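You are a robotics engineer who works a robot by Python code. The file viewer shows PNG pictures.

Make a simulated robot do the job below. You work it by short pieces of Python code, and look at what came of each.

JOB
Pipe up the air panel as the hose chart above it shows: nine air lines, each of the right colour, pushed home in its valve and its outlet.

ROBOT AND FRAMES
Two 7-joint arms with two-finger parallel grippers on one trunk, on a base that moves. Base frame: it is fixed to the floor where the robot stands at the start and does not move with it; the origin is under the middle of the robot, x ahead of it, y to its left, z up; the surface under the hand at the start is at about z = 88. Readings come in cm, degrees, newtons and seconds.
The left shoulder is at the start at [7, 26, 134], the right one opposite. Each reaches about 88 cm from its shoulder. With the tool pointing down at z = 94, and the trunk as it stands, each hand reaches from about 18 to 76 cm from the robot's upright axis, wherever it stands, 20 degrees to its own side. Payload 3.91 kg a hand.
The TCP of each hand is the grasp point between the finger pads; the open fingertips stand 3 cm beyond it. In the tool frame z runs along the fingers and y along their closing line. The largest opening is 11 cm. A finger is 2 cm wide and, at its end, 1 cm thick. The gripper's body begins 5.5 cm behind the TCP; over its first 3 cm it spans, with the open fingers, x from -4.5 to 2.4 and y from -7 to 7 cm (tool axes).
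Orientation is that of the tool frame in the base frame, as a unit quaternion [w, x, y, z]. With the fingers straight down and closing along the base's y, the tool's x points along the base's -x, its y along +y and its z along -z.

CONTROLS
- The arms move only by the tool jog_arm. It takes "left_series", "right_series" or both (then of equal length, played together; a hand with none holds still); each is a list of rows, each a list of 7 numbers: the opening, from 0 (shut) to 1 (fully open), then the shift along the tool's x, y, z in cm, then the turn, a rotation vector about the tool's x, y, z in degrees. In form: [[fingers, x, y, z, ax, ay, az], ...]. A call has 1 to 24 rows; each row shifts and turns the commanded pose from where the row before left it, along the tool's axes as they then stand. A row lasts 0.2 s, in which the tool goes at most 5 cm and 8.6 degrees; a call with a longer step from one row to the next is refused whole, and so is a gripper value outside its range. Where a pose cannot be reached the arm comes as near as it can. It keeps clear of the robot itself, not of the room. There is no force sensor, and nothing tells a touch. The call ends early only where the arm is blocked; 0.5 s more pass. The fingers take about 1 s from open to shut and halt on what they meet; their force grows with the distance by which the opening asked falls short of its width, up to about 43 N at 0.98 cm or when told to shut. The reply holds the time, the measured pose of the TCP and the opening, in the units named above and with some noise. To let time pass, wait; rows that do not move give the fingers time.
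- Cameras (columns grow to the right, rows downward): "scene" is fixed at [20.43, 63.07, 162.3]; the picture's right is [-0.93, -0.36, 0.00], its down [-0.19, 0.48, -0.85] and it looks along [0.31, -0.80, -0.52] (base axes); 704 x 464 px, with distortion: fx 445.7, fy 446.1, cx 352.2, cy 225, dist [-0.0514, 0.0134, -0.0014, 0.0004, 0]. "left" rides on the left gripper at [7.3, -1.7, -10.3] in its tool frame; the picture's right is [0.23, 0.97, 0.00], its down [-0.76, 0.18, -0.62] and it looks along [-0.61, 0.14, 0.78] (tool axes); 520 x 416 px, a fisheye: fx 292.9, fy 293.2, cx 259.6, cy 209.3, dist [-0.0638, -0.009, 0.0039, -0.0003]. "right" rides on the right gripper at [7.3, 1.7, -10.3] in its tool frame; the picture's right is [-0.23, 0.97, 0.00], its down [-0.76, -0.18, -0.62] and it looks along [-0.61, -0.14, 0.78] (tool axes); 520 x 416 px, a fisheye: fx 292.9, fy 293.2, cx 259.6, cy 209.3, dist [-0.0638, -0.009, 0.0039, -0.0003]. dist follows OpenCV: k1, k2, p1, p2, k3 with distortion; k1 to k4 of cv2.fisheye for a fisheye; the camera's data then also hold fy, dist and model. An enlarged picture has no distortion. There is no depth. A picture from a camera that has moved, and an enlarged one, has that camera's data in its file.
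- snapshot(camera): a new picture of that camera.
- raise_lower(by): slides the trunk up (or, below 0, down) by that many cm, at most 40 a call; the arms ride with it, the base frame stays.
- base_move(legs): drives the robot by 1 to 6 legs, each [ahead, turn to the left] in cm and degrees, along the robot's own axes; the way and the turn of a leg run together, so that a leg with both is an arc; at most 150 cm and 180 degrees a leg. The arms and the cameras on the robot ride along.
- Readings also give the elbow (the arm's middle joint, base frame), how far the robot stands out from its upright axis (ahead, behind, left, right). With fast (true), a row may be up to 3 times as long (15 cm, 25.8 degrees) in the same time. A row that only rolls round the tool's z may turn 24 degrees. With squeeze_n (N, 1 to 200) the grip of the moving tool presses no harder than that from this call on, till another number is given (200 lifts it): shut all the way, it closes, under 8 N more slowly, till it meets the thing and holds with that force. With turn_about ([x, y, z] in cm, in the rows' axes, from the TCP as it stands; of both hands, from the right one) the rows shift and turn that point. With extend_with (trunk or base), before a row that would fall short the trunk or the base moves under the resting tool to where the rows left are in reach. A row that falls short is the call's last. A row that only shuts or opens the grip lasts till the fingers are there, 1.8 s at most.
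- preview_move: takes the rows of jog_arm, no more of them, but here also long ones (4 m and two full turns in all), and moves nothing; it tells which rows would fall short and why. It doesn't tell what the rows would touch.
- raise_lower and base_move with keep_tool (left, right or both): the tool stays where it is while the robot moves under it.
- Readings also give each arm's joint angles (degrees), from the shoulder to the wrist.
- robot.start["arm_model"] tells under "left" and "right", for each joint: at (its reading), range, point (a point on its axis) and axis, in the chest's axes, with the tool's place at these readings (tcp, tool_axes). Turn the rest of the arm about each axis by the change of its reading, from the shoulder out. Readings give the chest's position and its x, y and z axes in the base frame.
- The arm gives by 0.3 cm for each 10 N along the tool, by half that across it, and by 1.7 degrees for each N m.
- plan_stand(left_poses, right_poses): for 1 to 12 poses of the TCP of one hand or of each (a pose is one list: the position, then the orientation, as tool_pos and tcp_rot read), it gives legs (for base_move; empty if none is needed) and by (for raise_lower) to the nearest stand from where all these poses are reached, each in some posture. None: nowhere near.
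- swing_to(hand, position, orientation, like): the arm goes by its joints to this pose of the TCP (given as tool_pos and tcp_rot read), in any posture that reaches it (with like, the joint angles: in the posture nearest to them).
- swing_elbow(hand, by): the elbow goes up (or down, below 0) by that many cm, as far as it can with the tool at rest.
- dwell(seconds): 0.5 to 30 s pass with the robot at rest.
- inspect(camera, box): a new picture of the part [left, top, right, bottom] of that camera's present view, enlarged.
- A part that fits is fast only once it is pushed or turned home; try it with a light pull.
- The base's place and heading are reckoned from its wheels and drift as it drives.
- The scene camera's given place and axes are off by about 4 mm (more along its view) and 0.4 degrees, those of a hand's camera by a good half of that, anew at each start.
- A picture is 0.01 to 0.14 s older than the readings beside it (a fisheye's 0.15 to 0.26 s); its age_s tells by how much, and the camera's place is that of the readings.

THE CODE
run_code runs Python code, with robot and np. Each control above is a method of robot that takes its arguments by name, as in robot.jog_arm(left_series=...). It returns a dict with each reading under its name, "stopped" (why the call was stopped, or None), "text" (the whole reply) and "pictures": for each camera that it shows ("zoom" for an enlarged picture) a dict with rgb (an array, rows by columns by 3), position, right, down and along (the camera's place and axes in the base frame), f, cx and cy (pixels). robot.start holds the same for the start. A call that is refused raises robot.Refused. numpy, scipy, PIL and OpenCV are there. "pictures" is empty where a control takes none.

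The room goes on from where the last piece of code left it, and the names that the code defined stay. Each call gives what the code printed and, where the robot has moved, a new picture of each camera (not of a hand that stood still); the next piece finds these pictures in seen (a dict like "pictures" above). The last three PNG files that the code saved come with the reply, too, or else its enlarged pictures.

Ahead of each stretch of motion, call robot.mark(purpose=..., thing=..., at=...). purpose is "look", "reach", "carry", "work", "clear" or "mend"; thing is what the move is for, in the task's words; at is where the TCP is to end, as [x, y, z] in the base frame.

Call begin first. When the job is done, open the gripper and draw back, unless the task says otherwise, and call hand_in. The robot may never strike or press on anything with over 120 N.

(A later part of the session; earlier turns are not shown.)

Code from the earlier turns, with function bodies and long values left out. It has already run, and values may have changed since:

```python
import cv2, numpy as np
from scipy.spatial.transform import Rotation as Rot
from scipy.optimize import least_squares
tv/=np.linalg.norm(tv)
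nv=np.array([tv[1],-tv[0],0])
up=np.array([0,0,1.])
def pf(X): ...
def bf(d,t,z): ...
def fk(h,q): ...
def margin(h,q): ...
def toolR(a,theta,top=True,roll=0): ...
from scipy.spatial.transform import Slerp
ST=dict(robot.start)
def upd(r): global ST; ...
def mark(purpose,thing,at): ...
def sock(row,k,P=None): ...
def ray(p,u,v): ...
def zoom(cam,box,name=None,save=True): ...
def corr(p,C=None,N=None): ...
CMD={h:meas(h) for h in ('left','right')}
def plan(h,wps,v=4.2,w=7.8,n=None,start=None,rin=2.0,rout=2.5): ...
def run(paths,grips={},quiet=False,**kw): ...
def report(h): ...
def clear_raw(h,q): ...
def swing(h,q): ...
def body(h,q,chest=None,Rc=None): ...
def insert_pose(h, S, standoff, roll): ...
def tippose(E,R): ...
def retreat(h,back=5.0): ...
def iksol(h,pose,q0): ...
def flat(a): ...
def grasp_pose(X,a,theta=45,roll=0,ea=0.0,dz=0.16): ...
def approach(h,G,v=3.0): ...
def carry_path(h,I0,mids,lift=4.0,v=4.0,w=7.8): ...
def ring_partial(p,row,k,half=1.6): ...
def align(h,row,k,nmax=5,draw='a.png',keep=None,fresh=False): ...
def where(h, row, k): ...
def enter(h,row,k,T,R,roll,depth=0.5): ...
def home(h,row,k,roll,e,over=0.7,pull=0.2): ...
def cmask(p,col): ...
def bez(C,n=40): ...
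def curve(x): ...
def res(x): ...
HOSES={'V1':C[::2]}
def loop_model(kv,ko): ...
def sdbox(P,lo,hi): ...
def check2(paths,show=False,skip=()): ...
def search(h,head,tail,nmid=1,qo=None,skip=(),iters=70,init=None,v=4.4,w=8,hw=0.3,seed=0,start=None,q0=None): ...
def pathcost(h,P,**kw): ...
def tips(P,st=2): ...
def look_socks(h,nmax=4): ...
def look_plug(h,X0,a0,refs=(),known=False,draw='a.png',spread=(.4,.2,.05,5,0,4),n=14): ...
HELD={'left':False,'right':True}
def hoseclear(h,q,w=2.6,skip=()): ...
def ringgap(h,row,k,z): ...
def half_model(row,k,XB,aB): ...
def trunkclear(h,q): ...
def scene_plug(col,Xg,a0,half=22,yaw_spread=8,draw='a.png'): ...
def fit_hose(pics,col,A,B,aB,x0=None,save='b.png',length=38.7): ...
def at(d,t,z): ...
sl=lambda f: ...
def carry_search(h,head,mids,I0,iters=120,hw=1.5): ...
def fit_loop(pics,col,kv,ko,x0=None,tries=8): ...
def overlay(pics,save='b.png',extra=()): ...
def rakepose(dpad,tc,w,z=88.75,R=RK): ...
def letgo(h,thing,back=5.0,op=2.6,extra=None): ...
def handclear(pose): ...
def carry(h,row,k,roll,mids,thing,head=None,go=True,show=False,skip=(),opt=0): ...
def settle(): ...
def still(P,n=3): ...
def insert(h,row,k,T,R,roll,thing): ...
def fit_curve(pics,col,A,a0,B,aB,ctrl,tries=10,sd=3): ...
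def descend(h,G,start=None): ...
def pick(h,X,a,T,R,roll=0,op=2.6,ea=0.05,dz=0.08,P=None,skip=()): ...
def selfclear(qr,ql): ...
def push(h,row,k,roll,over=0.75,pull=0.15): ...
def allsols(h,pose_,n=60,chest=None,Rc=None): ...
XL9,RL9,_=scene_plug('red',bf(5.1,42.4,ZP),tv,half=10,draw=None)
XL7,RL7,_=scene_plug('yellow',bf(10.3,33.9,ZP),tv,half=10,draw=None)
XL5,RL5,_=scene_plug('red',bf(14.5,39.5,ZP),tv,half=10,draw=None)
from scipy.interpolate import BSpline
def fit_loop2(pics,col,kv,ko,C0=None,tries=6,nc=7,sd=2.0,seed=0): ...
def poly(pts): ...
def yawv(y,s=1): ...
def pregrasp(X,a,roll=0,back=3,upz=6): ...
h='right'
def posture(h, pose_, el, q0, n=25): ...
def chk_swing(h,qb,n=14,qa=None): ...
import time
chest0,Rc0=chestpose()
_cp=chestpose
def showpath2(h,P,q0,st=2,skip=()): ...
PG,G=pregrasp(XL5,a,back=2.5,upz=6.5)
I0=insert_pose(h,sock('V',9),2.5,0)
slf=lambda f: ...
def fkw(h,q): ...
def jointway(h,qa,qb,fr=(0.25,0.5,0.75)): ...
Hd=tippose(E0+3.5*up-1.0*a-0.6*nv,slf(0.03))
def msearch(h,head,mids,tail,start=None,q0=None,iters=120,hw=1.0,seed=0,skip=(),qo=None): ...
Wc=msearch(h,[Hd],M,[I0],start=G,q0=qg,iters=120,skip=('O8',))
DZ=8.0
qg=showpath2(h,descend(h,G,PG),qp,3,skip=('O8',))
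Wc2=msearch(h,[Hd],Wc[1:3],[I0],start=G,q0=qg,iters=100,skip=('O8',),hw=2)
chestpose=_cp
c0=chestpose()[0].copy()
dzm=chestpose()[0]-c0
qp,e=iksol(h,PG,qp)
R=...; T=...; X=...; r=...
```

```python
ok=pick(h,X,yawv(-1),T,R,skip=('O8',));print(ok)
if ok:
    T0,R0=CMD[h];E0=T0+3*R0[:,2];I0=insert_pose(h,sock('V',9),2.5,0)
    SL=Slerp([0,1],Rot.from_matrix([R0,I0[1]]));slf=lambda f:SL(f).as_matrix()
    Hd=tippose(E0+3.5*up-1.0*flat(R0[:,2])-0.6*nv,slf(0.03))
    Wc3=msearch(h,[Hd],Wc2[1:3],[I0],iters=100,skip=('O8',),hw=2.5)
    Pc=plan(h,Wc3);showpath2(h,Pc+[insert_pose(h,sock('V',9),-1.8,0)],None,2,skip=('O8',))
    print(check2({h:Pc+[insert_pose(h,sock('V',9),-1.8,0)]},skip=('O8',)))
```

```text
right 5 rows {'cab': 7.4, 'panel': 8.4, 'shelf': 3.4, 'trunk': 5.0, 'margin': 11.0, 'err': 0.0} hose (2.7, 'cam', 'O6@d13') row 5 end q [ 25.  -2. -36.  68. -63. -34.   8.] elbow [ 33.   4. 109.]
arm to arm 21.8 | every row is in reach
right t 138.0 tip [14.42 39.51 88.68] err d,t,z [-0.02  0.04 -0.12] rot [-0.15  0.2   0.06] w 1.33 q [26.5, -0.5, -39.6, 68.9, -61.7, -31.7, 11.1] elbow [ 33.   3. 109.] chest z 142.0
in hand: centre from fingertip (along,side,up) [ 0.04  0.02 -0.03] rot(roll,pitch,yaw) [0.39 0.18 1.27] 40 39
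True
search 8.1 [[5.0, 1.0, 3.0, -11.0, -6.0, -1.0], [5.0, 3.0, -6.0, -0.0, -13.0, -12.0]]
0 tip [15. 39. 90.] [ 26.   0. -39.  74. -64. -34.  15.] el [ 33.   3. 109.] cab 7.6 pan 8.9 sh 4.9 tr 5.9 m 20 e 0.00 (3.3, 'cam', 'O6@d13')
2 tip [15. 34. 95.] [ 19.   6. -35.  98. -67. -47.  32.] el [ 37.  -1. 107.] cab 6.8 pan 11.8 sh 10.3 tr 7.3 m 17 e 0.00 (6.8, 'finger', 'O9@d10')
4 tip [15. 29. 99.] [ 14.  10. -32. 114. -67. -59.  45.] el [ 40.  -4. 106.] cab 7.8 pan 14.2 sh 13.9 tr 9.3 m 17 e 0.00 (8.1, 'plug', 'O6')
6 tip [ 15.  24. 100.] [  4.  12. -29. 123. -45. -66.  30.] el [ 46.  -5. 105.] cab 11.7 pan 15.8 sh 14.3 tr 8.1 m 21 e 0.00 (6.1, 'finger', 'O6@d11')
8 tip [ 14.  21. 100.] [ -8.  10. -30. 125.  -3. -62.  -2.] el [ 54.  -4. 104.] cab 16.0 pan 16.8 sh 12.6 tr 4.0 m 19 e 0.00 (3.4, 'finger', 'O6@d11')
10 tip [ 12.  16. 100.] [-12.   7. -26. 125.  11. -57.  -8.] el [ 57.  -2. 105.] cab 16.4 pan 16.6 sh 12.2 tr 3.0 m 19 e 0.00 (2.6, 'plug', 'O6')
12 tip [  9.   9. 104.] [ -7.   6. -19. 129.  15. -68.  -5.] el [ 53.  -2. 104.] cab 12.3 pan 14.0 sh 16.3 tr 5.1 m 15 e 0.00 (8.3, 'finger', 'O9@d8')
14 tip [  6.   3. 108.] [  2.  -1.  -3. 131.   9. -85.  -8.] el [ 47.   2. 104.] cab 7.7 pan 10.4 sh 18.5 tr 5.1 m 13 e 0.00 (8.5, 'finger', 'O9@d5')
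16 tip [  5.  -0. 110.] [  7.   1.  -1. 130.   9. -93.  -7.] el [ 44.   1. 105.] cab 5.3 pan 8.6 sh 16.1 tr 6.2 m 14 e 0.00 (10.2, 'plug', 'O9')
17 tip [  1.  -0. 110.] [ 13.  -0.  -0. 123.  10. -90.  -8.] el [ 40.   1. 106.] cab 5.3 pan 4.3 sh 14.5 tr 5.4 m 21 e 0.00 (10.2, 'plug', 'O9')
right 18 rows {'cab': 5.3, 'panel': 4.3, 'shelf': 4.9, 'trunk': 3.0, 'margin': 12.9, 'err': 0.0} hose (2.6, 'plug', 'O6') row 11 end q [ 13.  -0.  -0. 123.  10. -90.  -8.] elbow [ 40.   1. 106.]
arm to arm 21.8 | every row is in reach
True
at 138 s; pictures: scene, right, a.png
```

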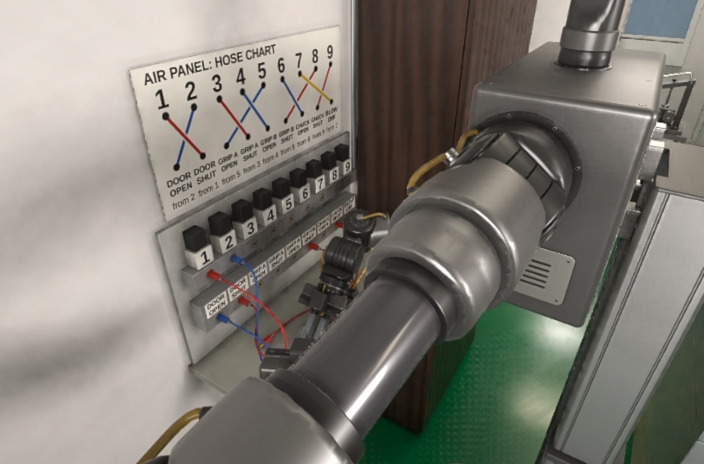

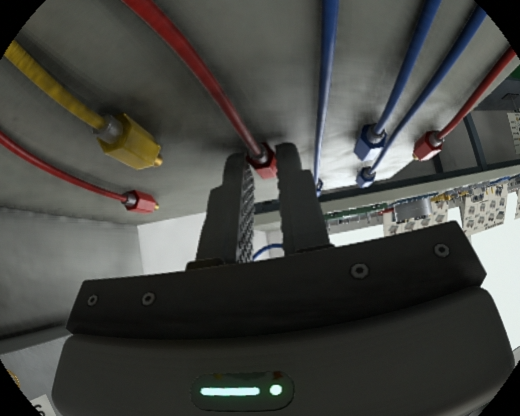

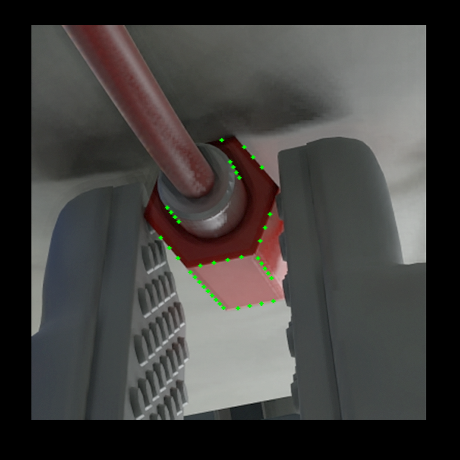

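```python
mark('carry','red air line from CHUCK SHUT to valve 9',I0[0]);r=run({h:still(Pc)})
if not r.get('stopped'):
    T,R,e=align(h,'V',9)
    print(clear_raw(h,np.array(ST[h+'_joint angles'])))
```

```text
right t 142.3 tip [  5.02  -0.03 109.94] err d,t,z [ 0.03 -0.01 -0.17] rot [-0.12 -0.17 -0.16] w 1.33 q [7.2, -2.1, 2.4, 130.4, 5.3, -92.2, -7.1] elbow [ 44.   3. 105.] chest z 141.8
in hand: centre from fingertip (along,side,up) [ 0.04  0.02 -0.01] rot(roll,pitch,yaw) [ 0.43 -0.08  0.98] 40 40
['V8 0.90', 'V7 0.90', 'V6 0.91', 'O7 0.91', 'target n=25 off(+0.02,+0.01)'] nu [ 0.1  -0.15 -0.04 -0.04  0.02  0.01] worst 0.6
tip-socket (d,t,z) [ 2.49 -0.14 -0.11] axis err (t,z) deg [-0.13  0.44]
{'cabinet': 5.1909959227917515, 'wall': 11.7245317520186, 'panel': 8.624887294045605, 'shelf': 15.912421019746738}
at 142 s; pictures: scene, right, a.png
```

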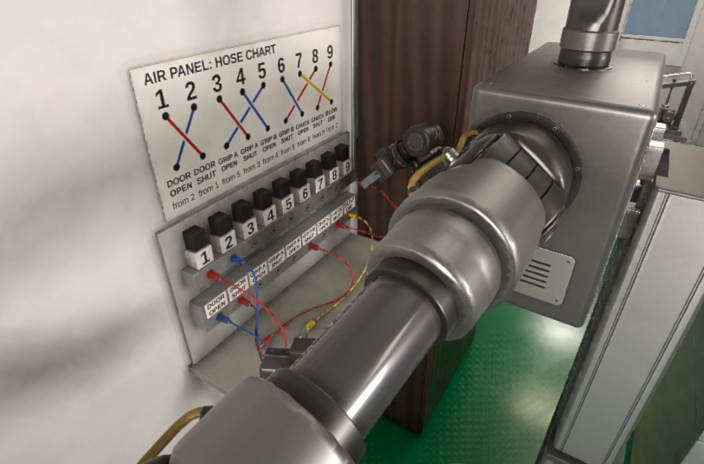

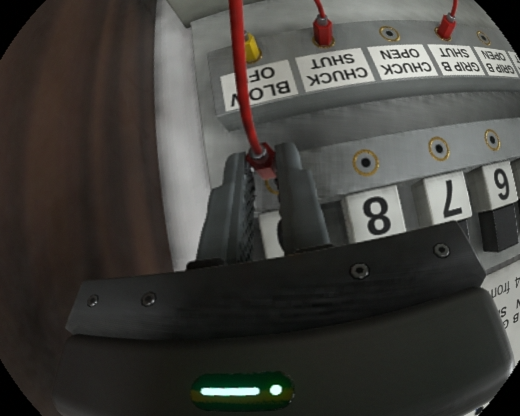

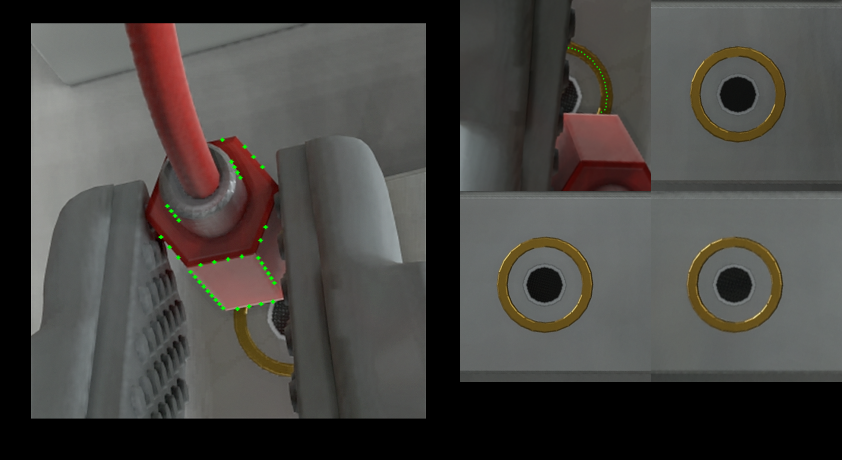

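```python
ok=insert(h,'V',9,T,R,0,'red air line into valve 9');print(ok)
```

```text
right t 144.2 tip [  2.11   0.1  110.18] err d,t,z [ 0.09 -0.   -0.03] rot [-0.11  0.4   0.15] w 1.33 q [11.6, -1.3, 1.7, 125.1, 4.6, -92.4, -5.3] elbow [ 41.   2. 106.] chest z 142.03
  tip-socket if no slip [-0.38  0.01  0.  ] from 3 sockets
right t 146.1 tip [  1.27   0.09 110.08] err d,t,z [-0.14 -0.01 -0.18] rot [-0.08  0.09  0.12] w 1.33 q [12.4, -1.3, 1.6, 123.8, 4.6, -91.6, -5.3] elbow [ 40.   2. 105.] chest z 141.94
  tip-socket if no slip [-1.24 -0.   -0.01] from 3 sockets
  slip along -0.02 40 40 gap 0.03 gap by ring (-0.01, 23)
True
at 146 s; pictures: scene, right, a.png
```

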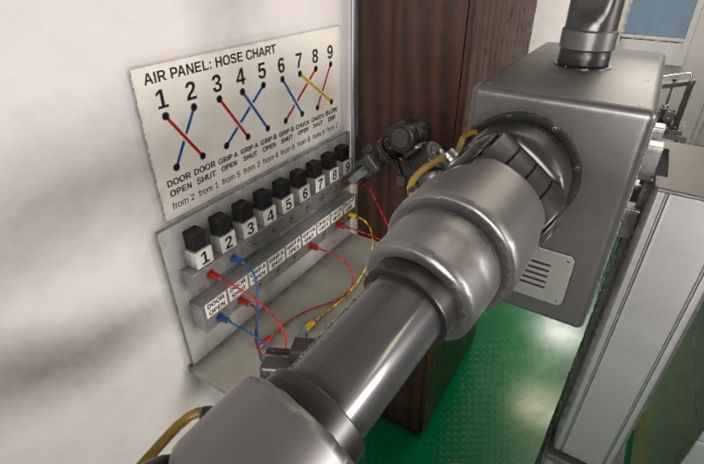

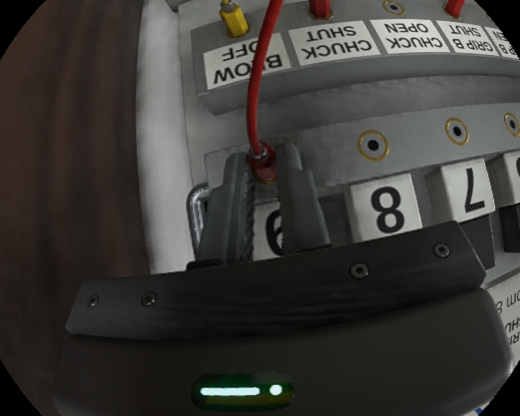

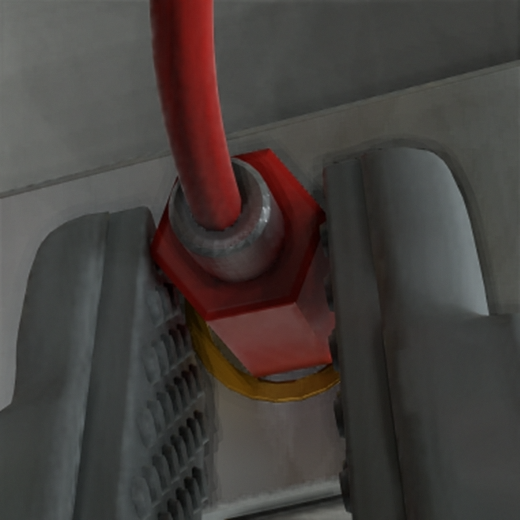

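```python
HELD[h]=False;HOSES.pop('O8')
ps=zoom('scene',[215,150,415,380],None,False);pl2=zoom('left',[190,0,400,170],None,False);prr=zoom('right',[150,0,420,200],None,False)
pics=[ps,pl2,prr]
HOSES['V9']=fit_loop2(pics,'red',9,8,tries=4,sd=1.5)
overlay(pics)
XL9n,RL9n,_=scene_plug('red',XL9,tv,half=9,draw='a.png')
XL7n,RL7n,_=scene_plug('yellow',XL7,tv,half=9,draw='c.png')
```

```text
red 9 8 5.93 [[3, 0, 110], [7, 1, 109], [10, 2, 108], [12, 5, 107], [14, 6, 106], [15, 5, 103], [14, 6, 98], [12, 3, 97], [9, 3, 97], [6, 5, 98]]
blob [ 5.12 42.04 88.66] fit [ 5.08 42.39 88.61] yaw(from +t toward the panel) -0.8 pitch -0.3 roll -5.8 77 64
blob [10.36 33.   88.66] fit [10.35 32.9  88.65] yaw(from +t toward the panel) 3.1 pitch 0.2 roll -5.9 47 43
at 146 s; pictures: a.png, b.png, c.png
```

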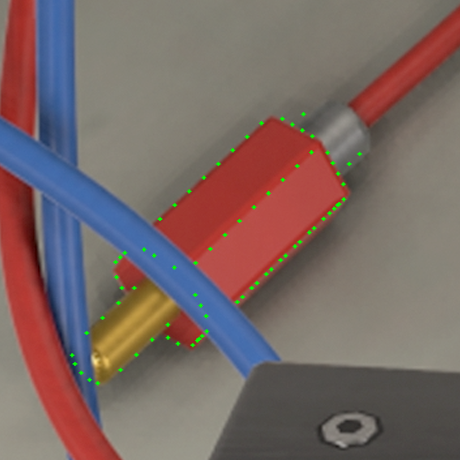

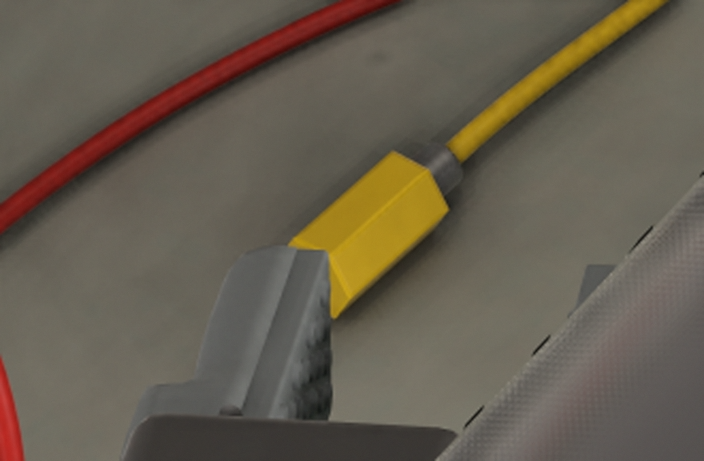

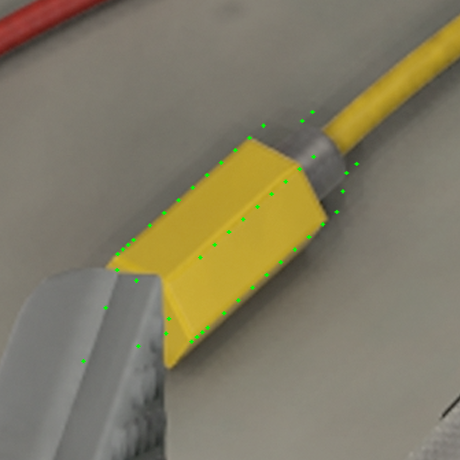

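```python
overlay(pics)
O6half=HOSES['O6']
V8model=bez(poly([(3.2,6.2,110),(12.5,6.5,109),(24,10,102),(20,16,88),(9.5,18.6,98),(3.2,18.6,99)]),60)
print(np.linalg.norm(np.diff(V8model,axis=0),axis=1).sum(),np.array([pf(c) for c in V8model[::6]]).round(0).astype(int).tolist())
for yaw in (5,12,18,25):
    G=grasp_pose(XL7,yawv(yaw));q=posture(h,G,np.array([38,3,108]),[21,1,-24,91,-71,-47,32],n=10)
    HOSES['O6']=O6half;c1=hoseclear(h,q,skip=('O9',));HOSES['O6']=V8model;c2=hoseclear(h,q,skip=('O9',))
    print(yaw,q.round(0),pf(body(h,q)[5][1]).round(0),round(clear_raw(h,q)['cabinet'],1),c1,c2)
HOSES['O6']=O6half
for yaw,roll in ((0,0),(5,-3),(8,0),(8,-3),(10,0)):
    G=grasp_pose(XL9,yawv(yaw),roll=roll);PG_,_=pregrasp(XL9,yawv(yaw),roll,2,5);q=posture(h,G,np.array([33,12,112]),[32,-17,-8,58,-68,-56,-2],n=10)
    print(yaw,roll,q.round(0),pf(body(h,q)[5][1]).round(0),{k:round(v,1) for k,v in clear_raw(h,q).items()},handclear(G),handclear(PG_),hoseclear(h,q))
```

```text
38.72719559884085 [[3, 6, 110], [8, 7, 109], [12, 8, 107], [15, 9, 104], [17, 11, 101], [17, 13, 98], [16, 15, 96], [13, 16, 96], [10, 18, 97], [6, 18, 98]]
5 [ 22.  -3. -15.  68. -70. -42.   1.] [ 35.   4. 108.] 9.6 (-1.2, 'cam', 'O6@d13') (-2.5, 'fore', 'O6@d14')
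12 [ 18.  -1. -20.  75. -63. -42.   6.] [ 37.   3. 107.] 9.8 (-0.7, 'fore', 'V9@d14') (-3.4, 'fore', 'O6@d15')
18 [ 15.  -0. -23.  80. -57. -43.   9.] [ 39.   2. 106.] 10.5 (0.4, 'fore', 'V9@d14') (-2.8, 'fore', 'O6@d16')
25 [ 14.   3. -29.  84. -47. -43.  14.] [ 40.   1. 106.] 10.4 (2.0, 'finger', 'O6@d6') (-1.1, 'fore', 'O6@d17')
0 0 [ 39. -14. -19.  33. -55. -36. -18.] [ 26.  11. 115.] {'cabinet': 14.2, 'wall': 2.8, 'panel': -0.3, 'shelf': 3.3} -0.24 -0.24 (0.3, 'finger', 'O6@d5')
5 -3 [ 31. -14. -18.  47. -51. -41. -17.] [ 30.  11. 112.] {'cabinet': 14.5, 'wall': 3.9, 'panel': 0.8, 'shelf': 3.3} 0.57 0.75 (0.4, 'finger', 'O6@d5')
8 0 [ 31. -14. -18.  47. -51. -41. -13.] [ 30.  11. 112.] {'cabinet': 14.5, 'wall': 3.8, 'panel': 0.7, 'shelf': 3.3} 0.41 0.69 (0.3, 'finger', 'O6@d5')
8 -3 [ 29. -14. -18.  51. -49. -42. -15.] [ 31.  11. 111.] {'cabinet': 14.6, 'wall': 4.2, 'panel': 1.1, 'shelf': 3.3} 0.83 1.11 (0.4, 'finger', 'O6@d5')
10 0 [ 29. -14. -18.  49. -50. -42. -12.] [ 31.  11. 111.] {'cabinet': 14.6, 'wall': 4.1, 'panel': 1.0, 'shelf': 3.3} 0.59 0.93 (0.3, 'finger', 'O6@d5')
at 146 s; pictures: b.png
```

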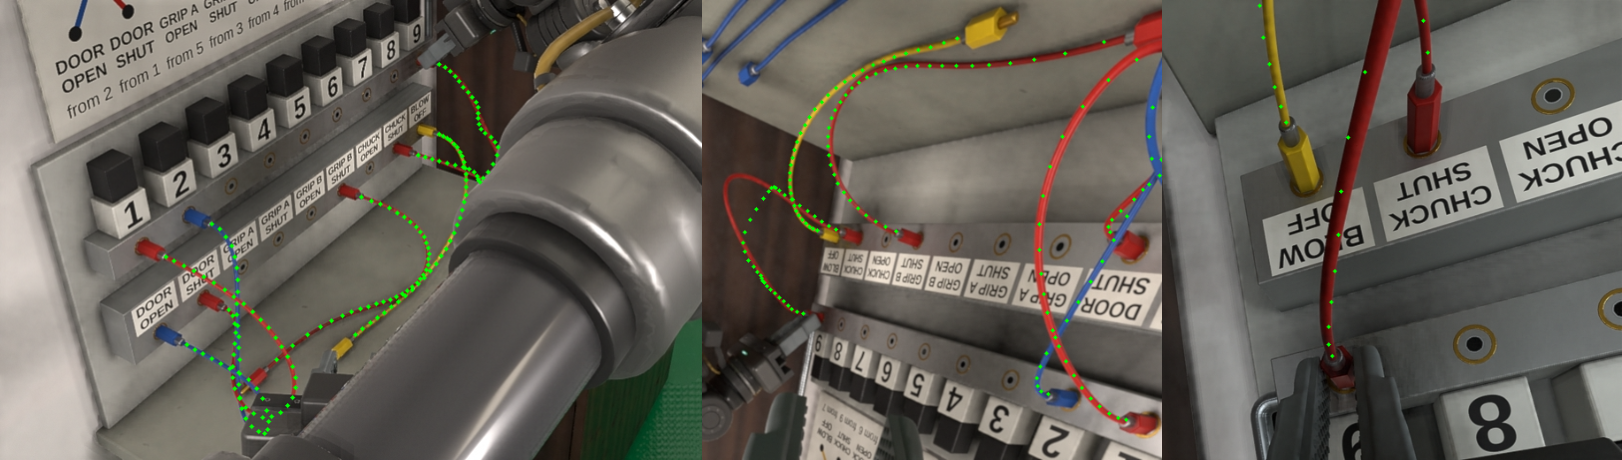

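```python
HOSES['V9']=fit_loop2(pics,'red',9,8,poly([(3.2,0,110),(9,0.3,108.5),(15,1,104),(19,2.5,99),(18,4.5,95.5),(13,6,96),(8,6.2,98),(3.2,6.2,99)]),tries=3,sd=.7);overlay(pics)
a=yawv(22);PG,G=pregrasp(XL7,a,back=1.5,upz=6)
Rt=retreat(h,4)
M=[tippose(bf(11,13,108),toolR(yawv(80),30,False,0)),tippose(bf(13,25,102),toolR(yawv(50),35,False,0))]
showpath2(h,plan(h,[Rt]+M+[PG]),None,2)
t0=time.time()
W=msearch(h,[Rt],M,[PG],iters=130,hw=2)
P=plan(h,W,rin=1.5);qe=showpath2(h,P,None,2);showpath2(h,descend(h,G,PG),qe,2,skip=('O9',));print(time.time()-t0)
```

```text
red 9 8 5.94 [[3, 0, 110], [7, 1, 109], [10, 2, 108], [12, 5, 107], [14, 6, 106], [15, 5, 103], [14, 6, 98], [11, 3, 97], [9, 3, 97], [6, 5, 98]]
0 tip [  3.   0. 111.] [ 12.  -1.   1. 127.   4. -95.  -4.] el [ 41.   2. 106.] cab 5.4 pan 6.3 sh 14.5 tr 5.2 m 17 e 0.00 (0.4, 'finger', 'V9@d3')
2 tip [  7.   5. 111.] [  2.   2.  -6. 136.  -6. -86.  10.] el [ 47.   0. 104.] cab 8.9 pan 11.6 sh 18.2 tr 6.0 m 8 e 0.00 (2.0, 'finger', 'V9@d8')
4 tip [ 10.  12. 108.] [-12. -23.   3. 135. -12. -68. -18.] el [ 56.  16. 107.] cab 14.6 pan 15.7 sh 19.1 tr -2.4 m 0 e 0.32 (3.6, 'finger', 'V9@d13')
6 tip [ 12.  19. 105.] [-13. -10.  -7. 130. -24. -62.   0.] el [ 57.   8. 105.] cab 16.2 pan 16.1 sh 15.9 tr 1.0 m 13 e 0.00 (5.7, 'hand', 'V9@d14')
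8 tip [ 12.  25. 102.] [ -5.  -1. -13. 122. -44. -59.  21.] el [ 51.   2. 104.] cab 13.2 pan 14.5 sh 13.7 tr 4.8 m 22 e 0.00 (5.5, 'finger', 'O6@d9')
10 tip [12. 29. 98.] [  5.   2. -17. 110. -60. -54.  29.] el [ 45.   1. 105.] cab 12.6 pan 11.7 sh 11.5 tr 6.2 m 24 e 0.00 (5.2, 'hand', 'O6@d10')
12 tip [11. 31. 95.] [ 14.   1. -20.  96. -67. -50.  28.] el [ 40.   2. 106.] cab 10.5 pan 8.9 sh 9.7 tr 5.2 m 17 e 0.00 (1.7, 'fore', 'V9@d14')
13 tip [11. 32. 95.] [ 15.   1. -21.  94. -68. -49.  27.] el [ 39.   2. 106.] cab 10.0 pan 8.5 sh 9.3 tr 5.1 m 16 e 0.00 (1.3, 'fore', 'V9@d14')
search 7.1 [[1.0, -5.0, 4.0, -12.0, -24.0, -7.0], [1.0, 4.0, -3.0, -8.0, -16.0, -10.0]]
0 tip [  3.   0. 112.] [ 12.  -1.   1. 129.   4. -95.  -4.] el [ 41.   2. 106.] cab 5.5 pan 6.8 sh 14.5 tr 5.2 m 15 e 0.00 (0.9, 'finger', 'V9@d4')
2 tip [  5.   3. 112.] [  2.  -3.  -3. 135.  12. -80. -21.] el [ 47.   4. 104.] cab 7.6 pan 10.8 sh 18.1 tr 3.9 m 9 e 0.01 (2.0, 'finger', 'V9@d5')
4 tip [  7.   8. 110.] [ -4.  11. -21. 132.  17. -61. -15.] el [ 51.  -5. 104.] cab 11.3 pan 12.7 sh 18.7 tr 6.6 m 12 e 0.00 (3.9, 'finger', 'V9@d9')
6 tip [  8.  15. 105.] [ -6.   6. -27. 126.  16. -54. -21.] el [ 53.  -2. 104.] cab 16.1 pan 13.0 sh 14.7 tr 3.6 m 18 e 0.00 (2.4, 'hand', 'V9@d13')
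8 tip [  9.  22. 100.] [ -4.   5. -32. 117.   9. -54. -17.] el [ 51.  -0. 104.] cab 18.4 pan 12.6 sh 11.4 tr 4.2 m 27 e 0.00 (2.0, 'finger', 'O6@d7')
10 tip [10. 28. 97.] [  3.   5. -29. 110. -24. -56.   5.] el [ 47.  -1. 104.] cab 14.4 pan 11.1 sh 10.0 tr 6.3 m 28 e 0.00 (4.3, 'hand', 'O6@d10')
12 tip [10. 31. 96.] [ 11.   3. -23. 100. -57. -52.  24.] el [ 41.   0. 105.] cab 11.0 pan 9.3 sh 9.6 tr 6.2 m 26 e 0.00 (3.0, 'fore', 'V9@d14')
14 tip [11. 32. 95.] [ 16.   2. -23.  94. -66. -48.  28.] el [ 38.   1. 106.] cab 9.1 pan 8.5 sh 9.3 tr 5.8 m 18 e 0.00 (1.4, 'fore', 'V9@d14')
0 tip [11. 32. 94.] [ 16.   2. -23.  92. -64. -48.  25.] el [ 38.   1. 106.] cab 9.4 pan 8.4 sh 8.5 tr 5.7 m 20 e 0.00 (1.1, 'fore', 'V9@d14')
2 tip [10. 33. 90.] [ 15.   1. -25.  85. -54. -44.  15.] el [ 39.   2. 106.] cab 10.3 pan 8.0 sh 4.9 tr 5.2 m 24 e 0.00 (1.0, 'fore', 'V9@d14')
4 tip [10. 33. 89.] [ 14.   1. -26.  82. -51. -43.  12.] el [ 39.   2. 106.] cab 10.5 pan 7.9 sh 3.3 tr 5.1 m 24 e 0.00 (1.4, 'fore', 'V9@d15')
18.985705614089966
at 146 s; pictures: b.png
```

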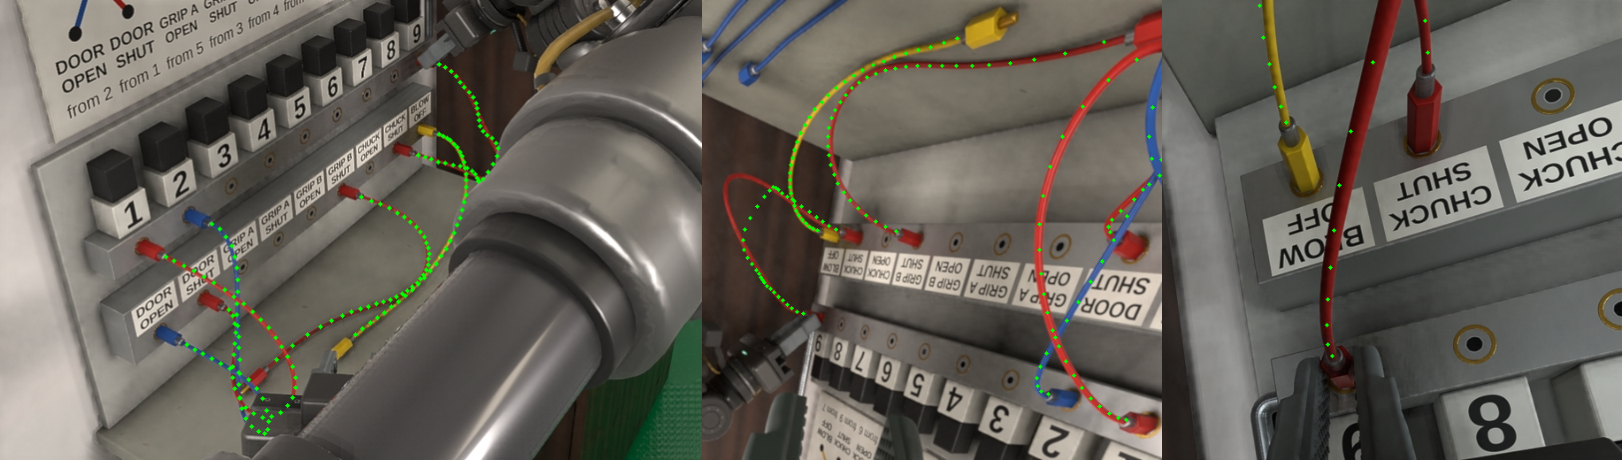

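```python
def fit_pts(pics,PTS,A,a0,B,aB,C0,nc=7,scale=460,offs=None,L0=38.7):
    # PTS: per picture, points picked in the overlay strip (height 460)
    n=nc+4;kn=np.r_[[0]*3,np.linspace(0,1,n-2),[1]*3];N=120;Bm=BSpline.design_matrix(np.linspace(0,1,N),kn,3).toarray()
    L=np.r_[0,np.cumsum(np.linalg.norm(np.diff(C0,axis=0),axis=1))];C1=np.array([np.interp(np.linspace(0,L[-1],N),L,C0[:,j]) for j in range(3)]).T
    x0=np.linalg.lstsq(Bm,C1,rcond=None)[0][2:-2].ravel();s0=L0/(n-3)/3
    rays=[];off=0
    for p,pts in zip(pics,PTS):
        H,W=p['rgb'].shape[:2];s=H/scale;q=corr(p)
        for u,v in pts: rays.append(ray(q,(u-off)*s,v*s))
        off+=int(W*scale/H)
    O=np.array([r[0] for r in rays]);D=np.array([r[1]/np.linalg.norm(r[1]) for r in rays])
    def curve(x): return Bm@np.vstack([A,A+a0*s0,x.reshape(-1,3),B-aB*s0,B])
    def res(x):
        C=curve(x);V=C[None]-O[:,None];E=V-(V*D[:,None]).sum(2)[...,None]*D[:,None]
        a=E[:,:-1];b=E[:,1:]-a;t=np.clip(-(a*b).sum(2)/((b*b).sum(2)+1e-9),0,1);dist=np.linalg.norm(a+b*t[...,None],axis=2).min(1)
        d=np.diff(C,axis=0);l=np.linalg.norm(d,axis=1)
        return np.concatenate([dist*2,(l-L0/(N-1))*4.0,np.diff(d,axis=0).ravel()*3,(x-x0)*0.01])
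    s=least_squares(res,x0,loss='soft_l1',f_scale=0.5,max_nfev=80);C=curve(s.x)[::2]
    print(round(s.cost,2),np.array([pf(c) for c in C[::6]]).round(0).astype(int).tolist());return C
def loop_pts(pics,PTS,kv,ko,C0=None):
    return fit_pts(pics,PTS,sock('V',kv)-3.2*nv,-nv,sock('O',ko)-3.2*nv,nv,loop_model(kv,ko) if C0 is None else C0)
HOSES['V9']=loop_pts(pics,[[(455,77),(470,92),(483,120),(497,148),(430,157),(450,163),(478,177)],[(790,303),(760,275),(738,230),(724,190),(735,176),(765,183),(800,210),(825,227)],[(1327,320),(1331,260),(1346,190),(1365,100),(1385,10),(1424,40),(1420,5)]],9,8)
overlay(pics)
```

```text
0.61 [[3, 0, 110], [7, 1, 109], [10, 2, 108], [12, 4, 106], [15, 5, 103], [17, 3, 101], [17, 2, 97], [13, 3, 96], [10, 4, 97], [7, 5, 99]]
at 146 s; pictures: b.png
```

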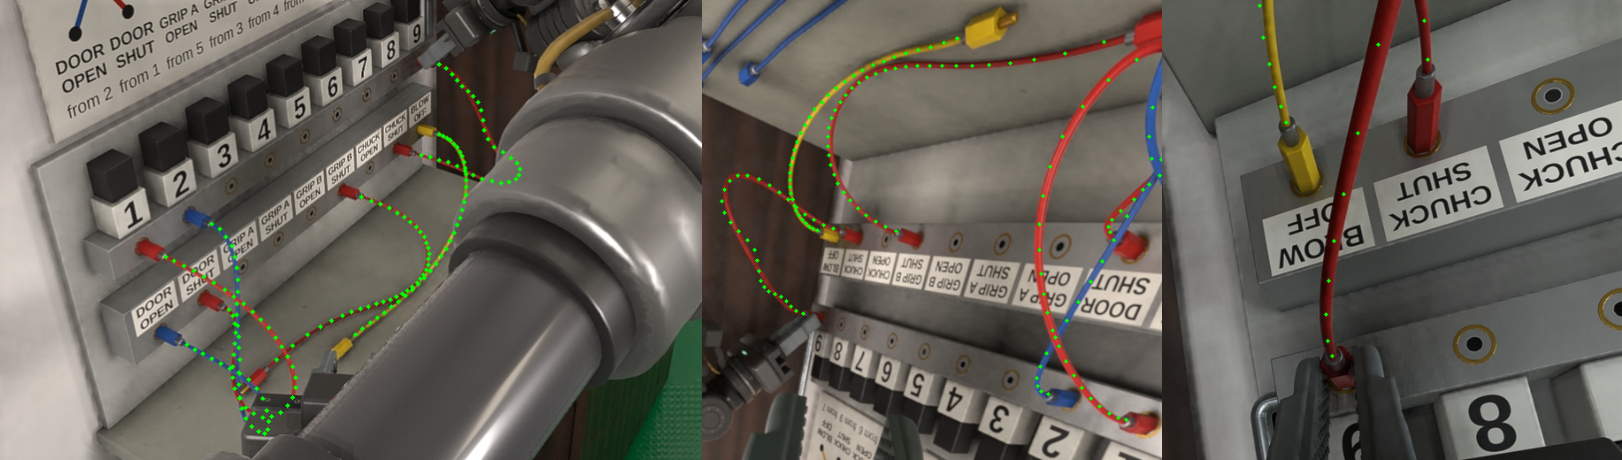

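```python
a=yawv(20);PG,G=pregrasp(XL7,a,back=1.5,upz=6)
W=msearch(h,[Rt],W[1:3],[PG],iters=130,hw=2.5,seed=3)
P=plan(h,W,rin=1.5);qe=showpath2(h,P,None,1);showpath2(h,descend(h,G,PG),qe,2,skip=('O9',));print(check2({h:[CMD[h]]+P}))
```

```text
search 6.8 [[1.0, -3.0, 4.0, -11.0, -19.0, -6.0], [2.0, 2.0, -3.0, -7.0, -11.0, -8.0]]
0 tip [  3.   0. 112.] [ 12.  -1.   1. 129.   4. -95.  -4.] el [ 41.   2. 106.] cab 5.5 pan 6.8 sh 14.5 tr 5.2 m 15 e 0.00 (0.9, 'finger', 'V9@d4')
1 tip [  5.   2. 113.] [  8.  -1.  -1. 133.   3. -91.  -6.] el [ 43.   2. 105.] cab 7.1 pan 9.3 sh 15.8 tr 5.4 m 11 e 0.00 (2.0, 'finger', 'V9@d4')
2 tip [  5.   4. 112.] [  3.  -1.  -4. 135.   1. -83.  -9.] el [ 46.   2. 104.] cab 8.8 pan 10.6 sh 17.6 tr 5.1 m 9 e 0.00 (2.3, 'finger', 'V9@d5')
3 tip [  6.   7. 111.] [ -2.  -1.  -6. 134.  -1. -74. -12.] el [ 49.   3. 104.] cab 10.6 pan 11.6 sh 19.9 tr 4.3 m 10 e 0.01 (3.7, 'finger', 'V9@d7')
4 tip [  7.  10. 109.] [ -5.  -2.  -9. 132.  -2. -67. -15.] el [ 52.   3. 104.] cab 12.3 pan 12.1 sh 19.4 tr 3.9 m 12 e 0.00 (5.0, 'finger', 'V9@d11')
5 tip [  8.  14. 106.] [ -7.  -2. -12. 129.  -4. -64. -16.] el [ 53.   3. 104.] cab 13.8 pan 12.4 sh 17.1 tr 3.4 m 15 e 0.00 (4.1, 'hand', 'V9@d12')
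6 tip [  8.  17. 104.] [ -7.  -2. -15. 125.  -6. -62. -16.] el [ 53.   3. 104.] cab 15.1 pan 12.4 sh 14.9 tr 3.2 m 19 e 0.00 (4.2, 'finger', 'O6@d8')
7 tip [  9.  20. 101.] [ -6.  -1. -17. 120. -12. -60. -12.] el [ 53.   3. 104.] cab 15.6 pan 12.2 sh 12.9 tr 3.9 m 22 e 0.00 (2.0, 'finger', 'O6@d8')
8 tip [ 9. 23. 99.] [ -4.  -1. -17. 115. -24. -60.  -3.] el [ 51.   3. 104.] cab 15.2 pan 11.7 sh 11.3 tr 4.7 m 22 e 0.00 (2.4, 'finger', 'O6@d8')
9 tip [10. 26. 97.] [  0.  -1. -15. 110. -40. -59.   6.] el [ 48.   3. 104.] cab 14.6 pan 11.0 sh 10.4 tr 5.1 m 22 e 0.00 (4.1, 'finger', 'O6@d9')
10 tip [10. 28. 96.] [  5.  -2. -13. 105. -55. -58.  14.] el [ 45.   4. 105.] cab 14.2 pan 10.0 sh 10.0 tr 4.5 m 21 e 0.00 (3.2, 'hand', 'O6@d9')
11 tip [11. 30. 95.] [ 10.  -3. -12.  98. -67. -55.  20.] el [ 42.   4. 105.] cab 13.1 pan 9.1 sh 9.7 tr 3.6 m 17 e 0.00 (3.3, 'hand', 'O6@d8')
12 tip [11. 31. 95.] [ 13.  -4. -12.  94. -72. -53.  22.] el [ 40.   4. 106.] cab 12.7 pan 8.4 sh 9.5 tr 3.2 m 12 e 0.00 (3.1, 'fore', 'V9@d13')
13 tip [11. 32. 95.] [ 14.  -4. -13.  91. -74. -52.  22.] el [ 39.   4. 106.] cab 12.3 pan 8.1 sh 9.3 tr 3.1 m 10 e 0.00 (2.8, 'fore', 'V9@d13')
0 tip [11. 32. 94.] [ 14.  -4. -13.  90. -71. -52.  19.] el [ 39.   5. 106.] cab 12.6 pan 8.0 sh 8.5 tr 3.0 m 13 e 0.00 (2.6, 'fore', 'V9@d13')
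2 tip [10. 33. 90.] [ 13.  -4. -15.  83. -60. -49.   8.] el [ 40.   5. 106.] cab 13.3 pan 7.7 sh 4.9 tr 2.9 m 19 e 0.00 (1.6, 'stalk', 'O6@d13')
4 tip [10. 33. 89.] [ 12.  -4. -16.  80. -57. -47.   4.] el [ 40.   5. 106.] cab 13.4 pan 7.6 sh 3.3 tr 2.9 m 19 e 0.00 (1.0, 'stalk', 'O6@d13')
right 15 rows {'cab': 5.4, 'panel': 5.0, 'shelf': 9.3, 'trunk': 3.1, 'margin': 9.3, 'err': 0.0} hose (0.2, 'finger', 'V9@d3') row 1 end q [ 14.  -4. -13.  91. -74. -52.  22.] elbow [ 39.   4. 106.]
arm to arm 26.0 | every row is in reach
True
at 146 s; pictures: scene
```

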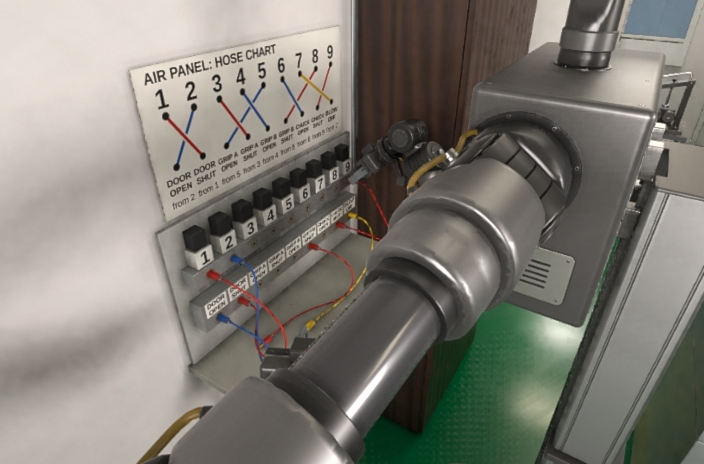

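```python
mark('clear','red air line in valve 9',P[2][0])
r=run({h:[CMD[h]]+P[:3]},{h:2.6/11},quiet=True) if False else None
Pall=[CMD[h]]+P
g=[2.6/11]*(len(Pall)-5)+[3.3/11]*8
mark('reach','free plug of the yellow air line',PG[0])
r=run({h:still(Pall)},{h:g})
if not r.get('stopped'):
    X,Rp,T,R=look_plug(h,XL7,RL7[:,0],refs=('L3','L1','L4'),known=False)
    print(pf(X),pf(XL7))
```

```text
right t 150.3 tip [10.98 31.88 94.94] err d,t,z [ 0.1  -0.01  0.14] rot [-0.2   0.09 -0.04] w 3.34 q [15.0, -2.8, -14.4, 91.7, -73.8, -51.4, 23.8] elbow [ 39.   4. 106.] chest z 141.99
refs 2 2 nu [-0.02  0.07 -0.01 -0.03  0.02  0.03] worst 0.4 | plug [10.38 33.36 88.67] yaw(from +t toward the panel) 3.7 pitch -0.3 roll -2.4 66 64 | tool-cmd [0.12 0.02 0.07]
[10.38 33.36 88.67] [10.35 33.3  88.65]
at 150 s; pictures: scene, right, a.png
```

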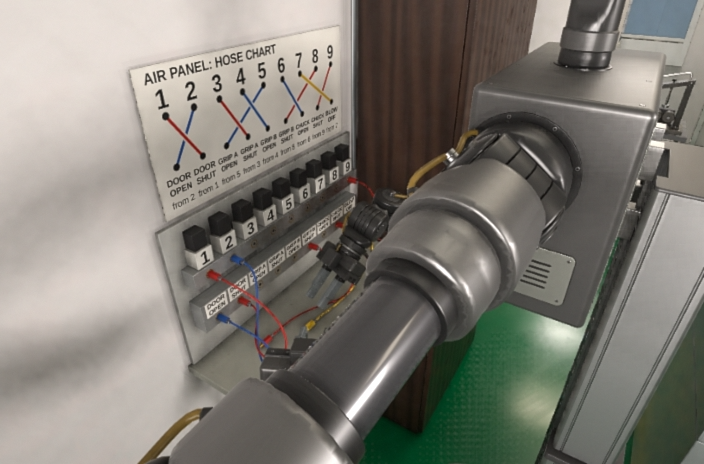

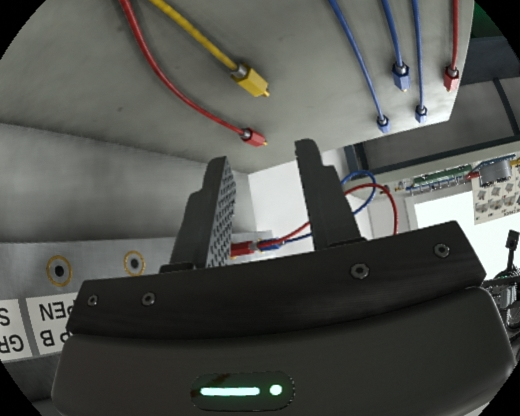

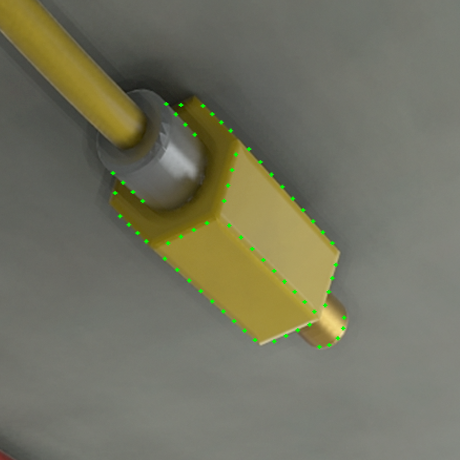

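```python
ok=pick(h,X,yawv(18),T,R,op=3.3,skip=('O9',));print(ok)
if ok:
    T0,R0=CMD[h];E0=T0+3*R0[:,2];I0=insert_pose(h,sock('V',7),2.5,0)
    SL=Slerp([0,1],Rot.from_matrix([R0,I0[1]]));slf=lambda f:SL(f).as_matrix()
    Hd=tippose(E0+3.5*up-0.6*flat(R0[:,2])-1.0*nv,slf(0.05))
    M=[tippose(bf(13,27,99),toolR(yawv(48),36,False,0)),tippose(bf(10,19,104),toolR(yawv(78),32,False,0))]
    Wc3=msearch(h,[Hd],M,[I0],iters=130,skip=('O9',),hw=2.5)
    Pc=plan(h,Wc3);showpath2(h,Pc+[insert_pose(h,sock('V',7),-1.8,0)],None,1,skip=('O9',))
    print(check2({h:Pc+[insert_pose(h,sock('V',7),-1.8,0)]},skip=('O9',)))
```

```text
right 5 rows {'cab': 11.9, 'panel': 7.2, 'shelf': 3.2, 'trunk': 3.3, 'margin': 13.5, 'err': 0.0} hose (0.4, 'stalk', 'O6@d13') row 5 end q [ 14.  -3. -18.  78. -57. -45.   4.] elbow [ 39.   4. 106.]
arm to arm 26.3 | every row is in reach
right t 152.3 tip [10.24 33.41 88.66] err d,t,z [ 0.01  0.01 -0.03] rot [-0.22  0.02 -0.08] w 1.36 q [14.6, -2.5, -18.4, 78.4, -57.7, -44.7, 5.2] elbow [ 39.   4. 106.] chest z 141.99
in hand: centre from fingertip (along,side,up) [-0.02 -0.01  0.08] rot(roll,pitch,yaw) [ 0.39  0.46 -1.67] 49 41
True
search 70.7 [[6.0, -3.0, 1.0, -15.0, -12.0, -1.0], [-2.0, -6.0, -3.0, 8.0, -12.0, -12.0]]
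0 tip [11. 33. 90.] [ 13.  -3. -18.  83. -59. -47.   9.] el [ 40.   4. 106.] cab 12.7 pan 8.0 sh 4.7 tr 3.5 m 20 e 0.00 (1.8, 'stalk', 'O6@d13')
1 tip [12. 31. 93.] [  8.  -2. -17.  96. -58. -53.  13.] el [ 43.   3. 105.] cab 13.7 pan 10.1 sh 7.4 tr 4.3 m 21 e 0.00 (3.5, 'hand', 'O6@d10')
2 tip [13. 29. 95.] [  2.   0. -19. 106. -49. -58.   9.] el [ 47.   2. 104.] cab 15.1 pan 12.2 sh 9.1 tr 5.5 m 23 e 0.00 (4.0, 'hand', 'O6@d10')
3 tip [13. 26. 97.] [ -3.   2. -23. 114. -31. -62.  -2.] el [ 51.   1. 104.] cab 16.0 pan 14.2 sh 10.5 tr 5.4 m 25 e 0.00 (5.2, 'plug', 'O6')
4 tip [13. 24. 98.] [ -7.   4. -26. 119. -11. -62. -14.] el [ 53.   0. 104.] cab 17.2 pan 15.1 sh 11.4 tr 4.3 m 25 e 0.00 (4.0, 'finger', 'O6@d11')
5 tip [12. 21. 99.] [ -9.   3. -26. 121.  -1. -60. -18.] el [ 54.   1. 104.] cab 17.5 pan 15.0 sh 11.8 tr 3.5 m 23 e 0.00 (2.2, 'finger', 'O6@d10')
6 tip [ 10.  19. 100.] [ -8.   3. -23. 121.  -1. -58. -14.] el [ 54.   1. 104.] cab 16.5 pan 14.0 sh 12.0 tr 4.0 m 23 e 0.00 (1.8, 'finger', 'O6@d9')
7 tip [  8.  17. 101.] [ -7.   2. -19. 120.  -3. -57.  -6.] el [ 53.   1. 104.] cab 15.0 pan 12.6 sh 12.1 tr 4.9 m 24 e 0.00 (1.6, 'plug', 'O6')
8 tip [  6.  16. 102.] [ -6.   1. -16. 120.  -2. -58.  -1.] el [ 52.   2. 104.] cab 14.2 pan 11.2 sh 12.9 tr 5.0 m 24 e 0.00 (2.2, 'finger', 'O6@d7')
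9 tip [  5.  14. 103.] [ -3.  -2. -15. 121.   6. -63.  -4.] el [ 51.   4. 104.] cab 15.1 pan 9.9 sh 15.1 tr 3.6 m 21 e 0.00 (2.5, 'hand', 'V9@d13')
10 tip [  5.  13. 107.] [ 12.  -2. -37. 122.  84. -72. -58.] el [ 41.   4. 106.] cab 13.4 pan 9.1 sh 14.8 tr 3.0 m 0 e 0.01 (4.3, 'hand', 'V9@d12')
11 tip [  5.  13. 109.] [ 10. -23. -18. 124.  84. -63. -87.] el [ 42.  17. 109.] cab 17.5 pan 9.0 sh 18.0 tr -2.3 m 0 e 1.59 (5.8, 'hand', 'V9@d11')
12 tip [  5.  12. 110.] [ 10. -23. -19. 124.  84. -61. -86.] el [ 42.  17. 109.] cab 17.6 pan 9.0 sh 18.0 tr -2.4 m 0 e 2.57 (6.2, 'hand', 'V9@d11')
13 tip [  1.  12. 110.] [ 18. -23. -15. 115.  84. -64. -85.] el [ 38.  17. 110.] cab 17.6 pan 4.5 sh 17.0 tr -1.8 m 0 e 1.75 (7.0, 'hand', 'V9@d9')
right 14 rows {'cab': 12.7, 'panel': 4.5, 'shelf': 4.7, 'trunk': -2.4, 'margin': 0.0, 'err': 2.6} hose (1.6, 'plug', 'O6') row 8 end q [ 18. -23. -15. 115.  84. -64. -85.] elbow [ 38.  17. 110.]
arm to arm 26.2 | every row is in reach
False
at 153 s; pictures: scene, right, a.png
```

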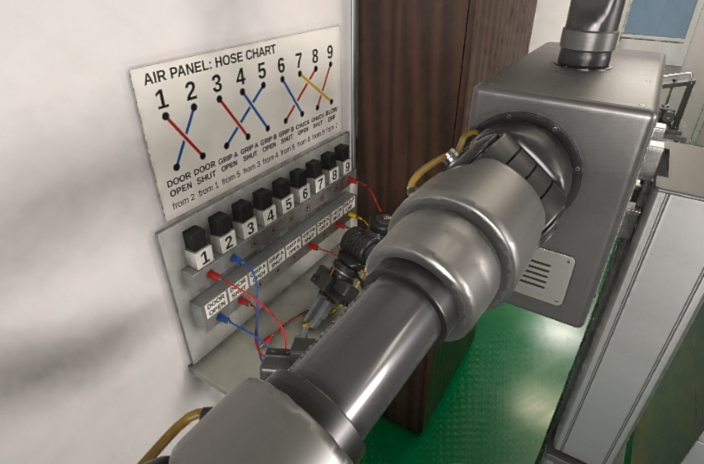

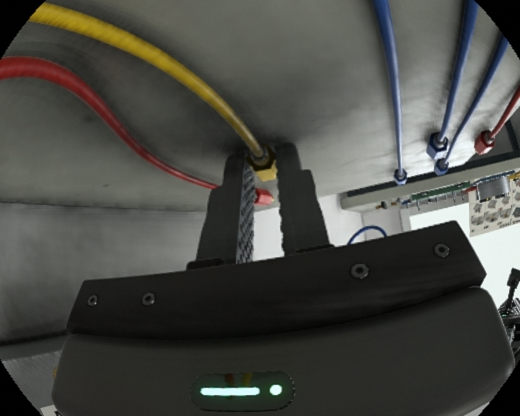

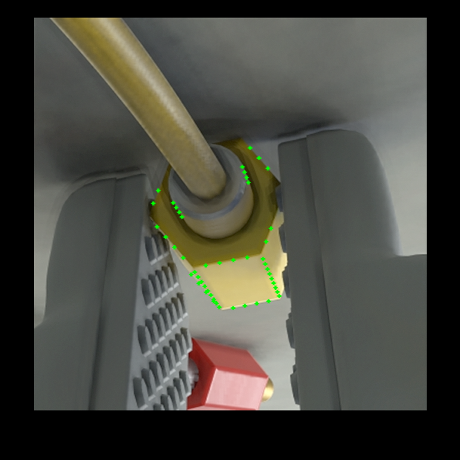

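```python
def q5zero(h,pose_,q0):
    chest,Rc=chestpose();Pt=Rc.T@(pose_[0]-chest);Rt_=Rc.T@pose_[1]
    def res(q):
        x,R,_,_=fk(h,q);return np.r_[x-Pt,np.degrees(Rot.from_matrix(R@Rt_.T).as_rotvec())*0.3,q[4]*0.01]
    return least_squares(res,np.array(q0,float)).x
for roll in (0,10,15,20,25,30):
    q=q5zero(h,insert_pose(h,sock('V',7),1.0,roll),[10,0,0,125,0,-90,0]);print(roll,q.round(0),pf(body(h,q)[5][1]).round(0),round(trunkclear(h,q),1),round(clear_raw(h,q)['cabinet'],1),hoseclear(h,q,skip=('O9',)))
```

```text
0 [ 24.  20. -42. 124.  -0. -95.  43.] [ 35. -10. 110.] 14.2 0.9 (7.7, 'hand', 'V9@d11')
10 [ 13.   6. -22. 126.  -0. -90.  26.] [ 41.  -2. 106.] 7.8 9.4 (6.5, 'hand', 'V9@d11')
15 [  8.  -6.  -9. 126.  -0. -88.  12.] [ 43.   6. 105.] 2.5 13.9 (5.9, 'hand', 'V9@d11')
20 [  7. -22.   5. 126.  -0. -87.  -6.] [ 44.  15. 107.] -1.2 13.3 (5.3, 'hand', 'V9@d11')
25 [ 11. -37.  20. 126.   0. -88. -22.] [ 42.  23. 112.] -5.9 12.0 (4.8, 'hand', 'V9@d11')
30 [ 21. -47.  38. 125.   0. -91. -35.] [ 39.  28. 117.] -4.8 10.8 (4.2, 'hand', 'V9@d11')
at 153 s; pictures: none, as the robot has not moved
```

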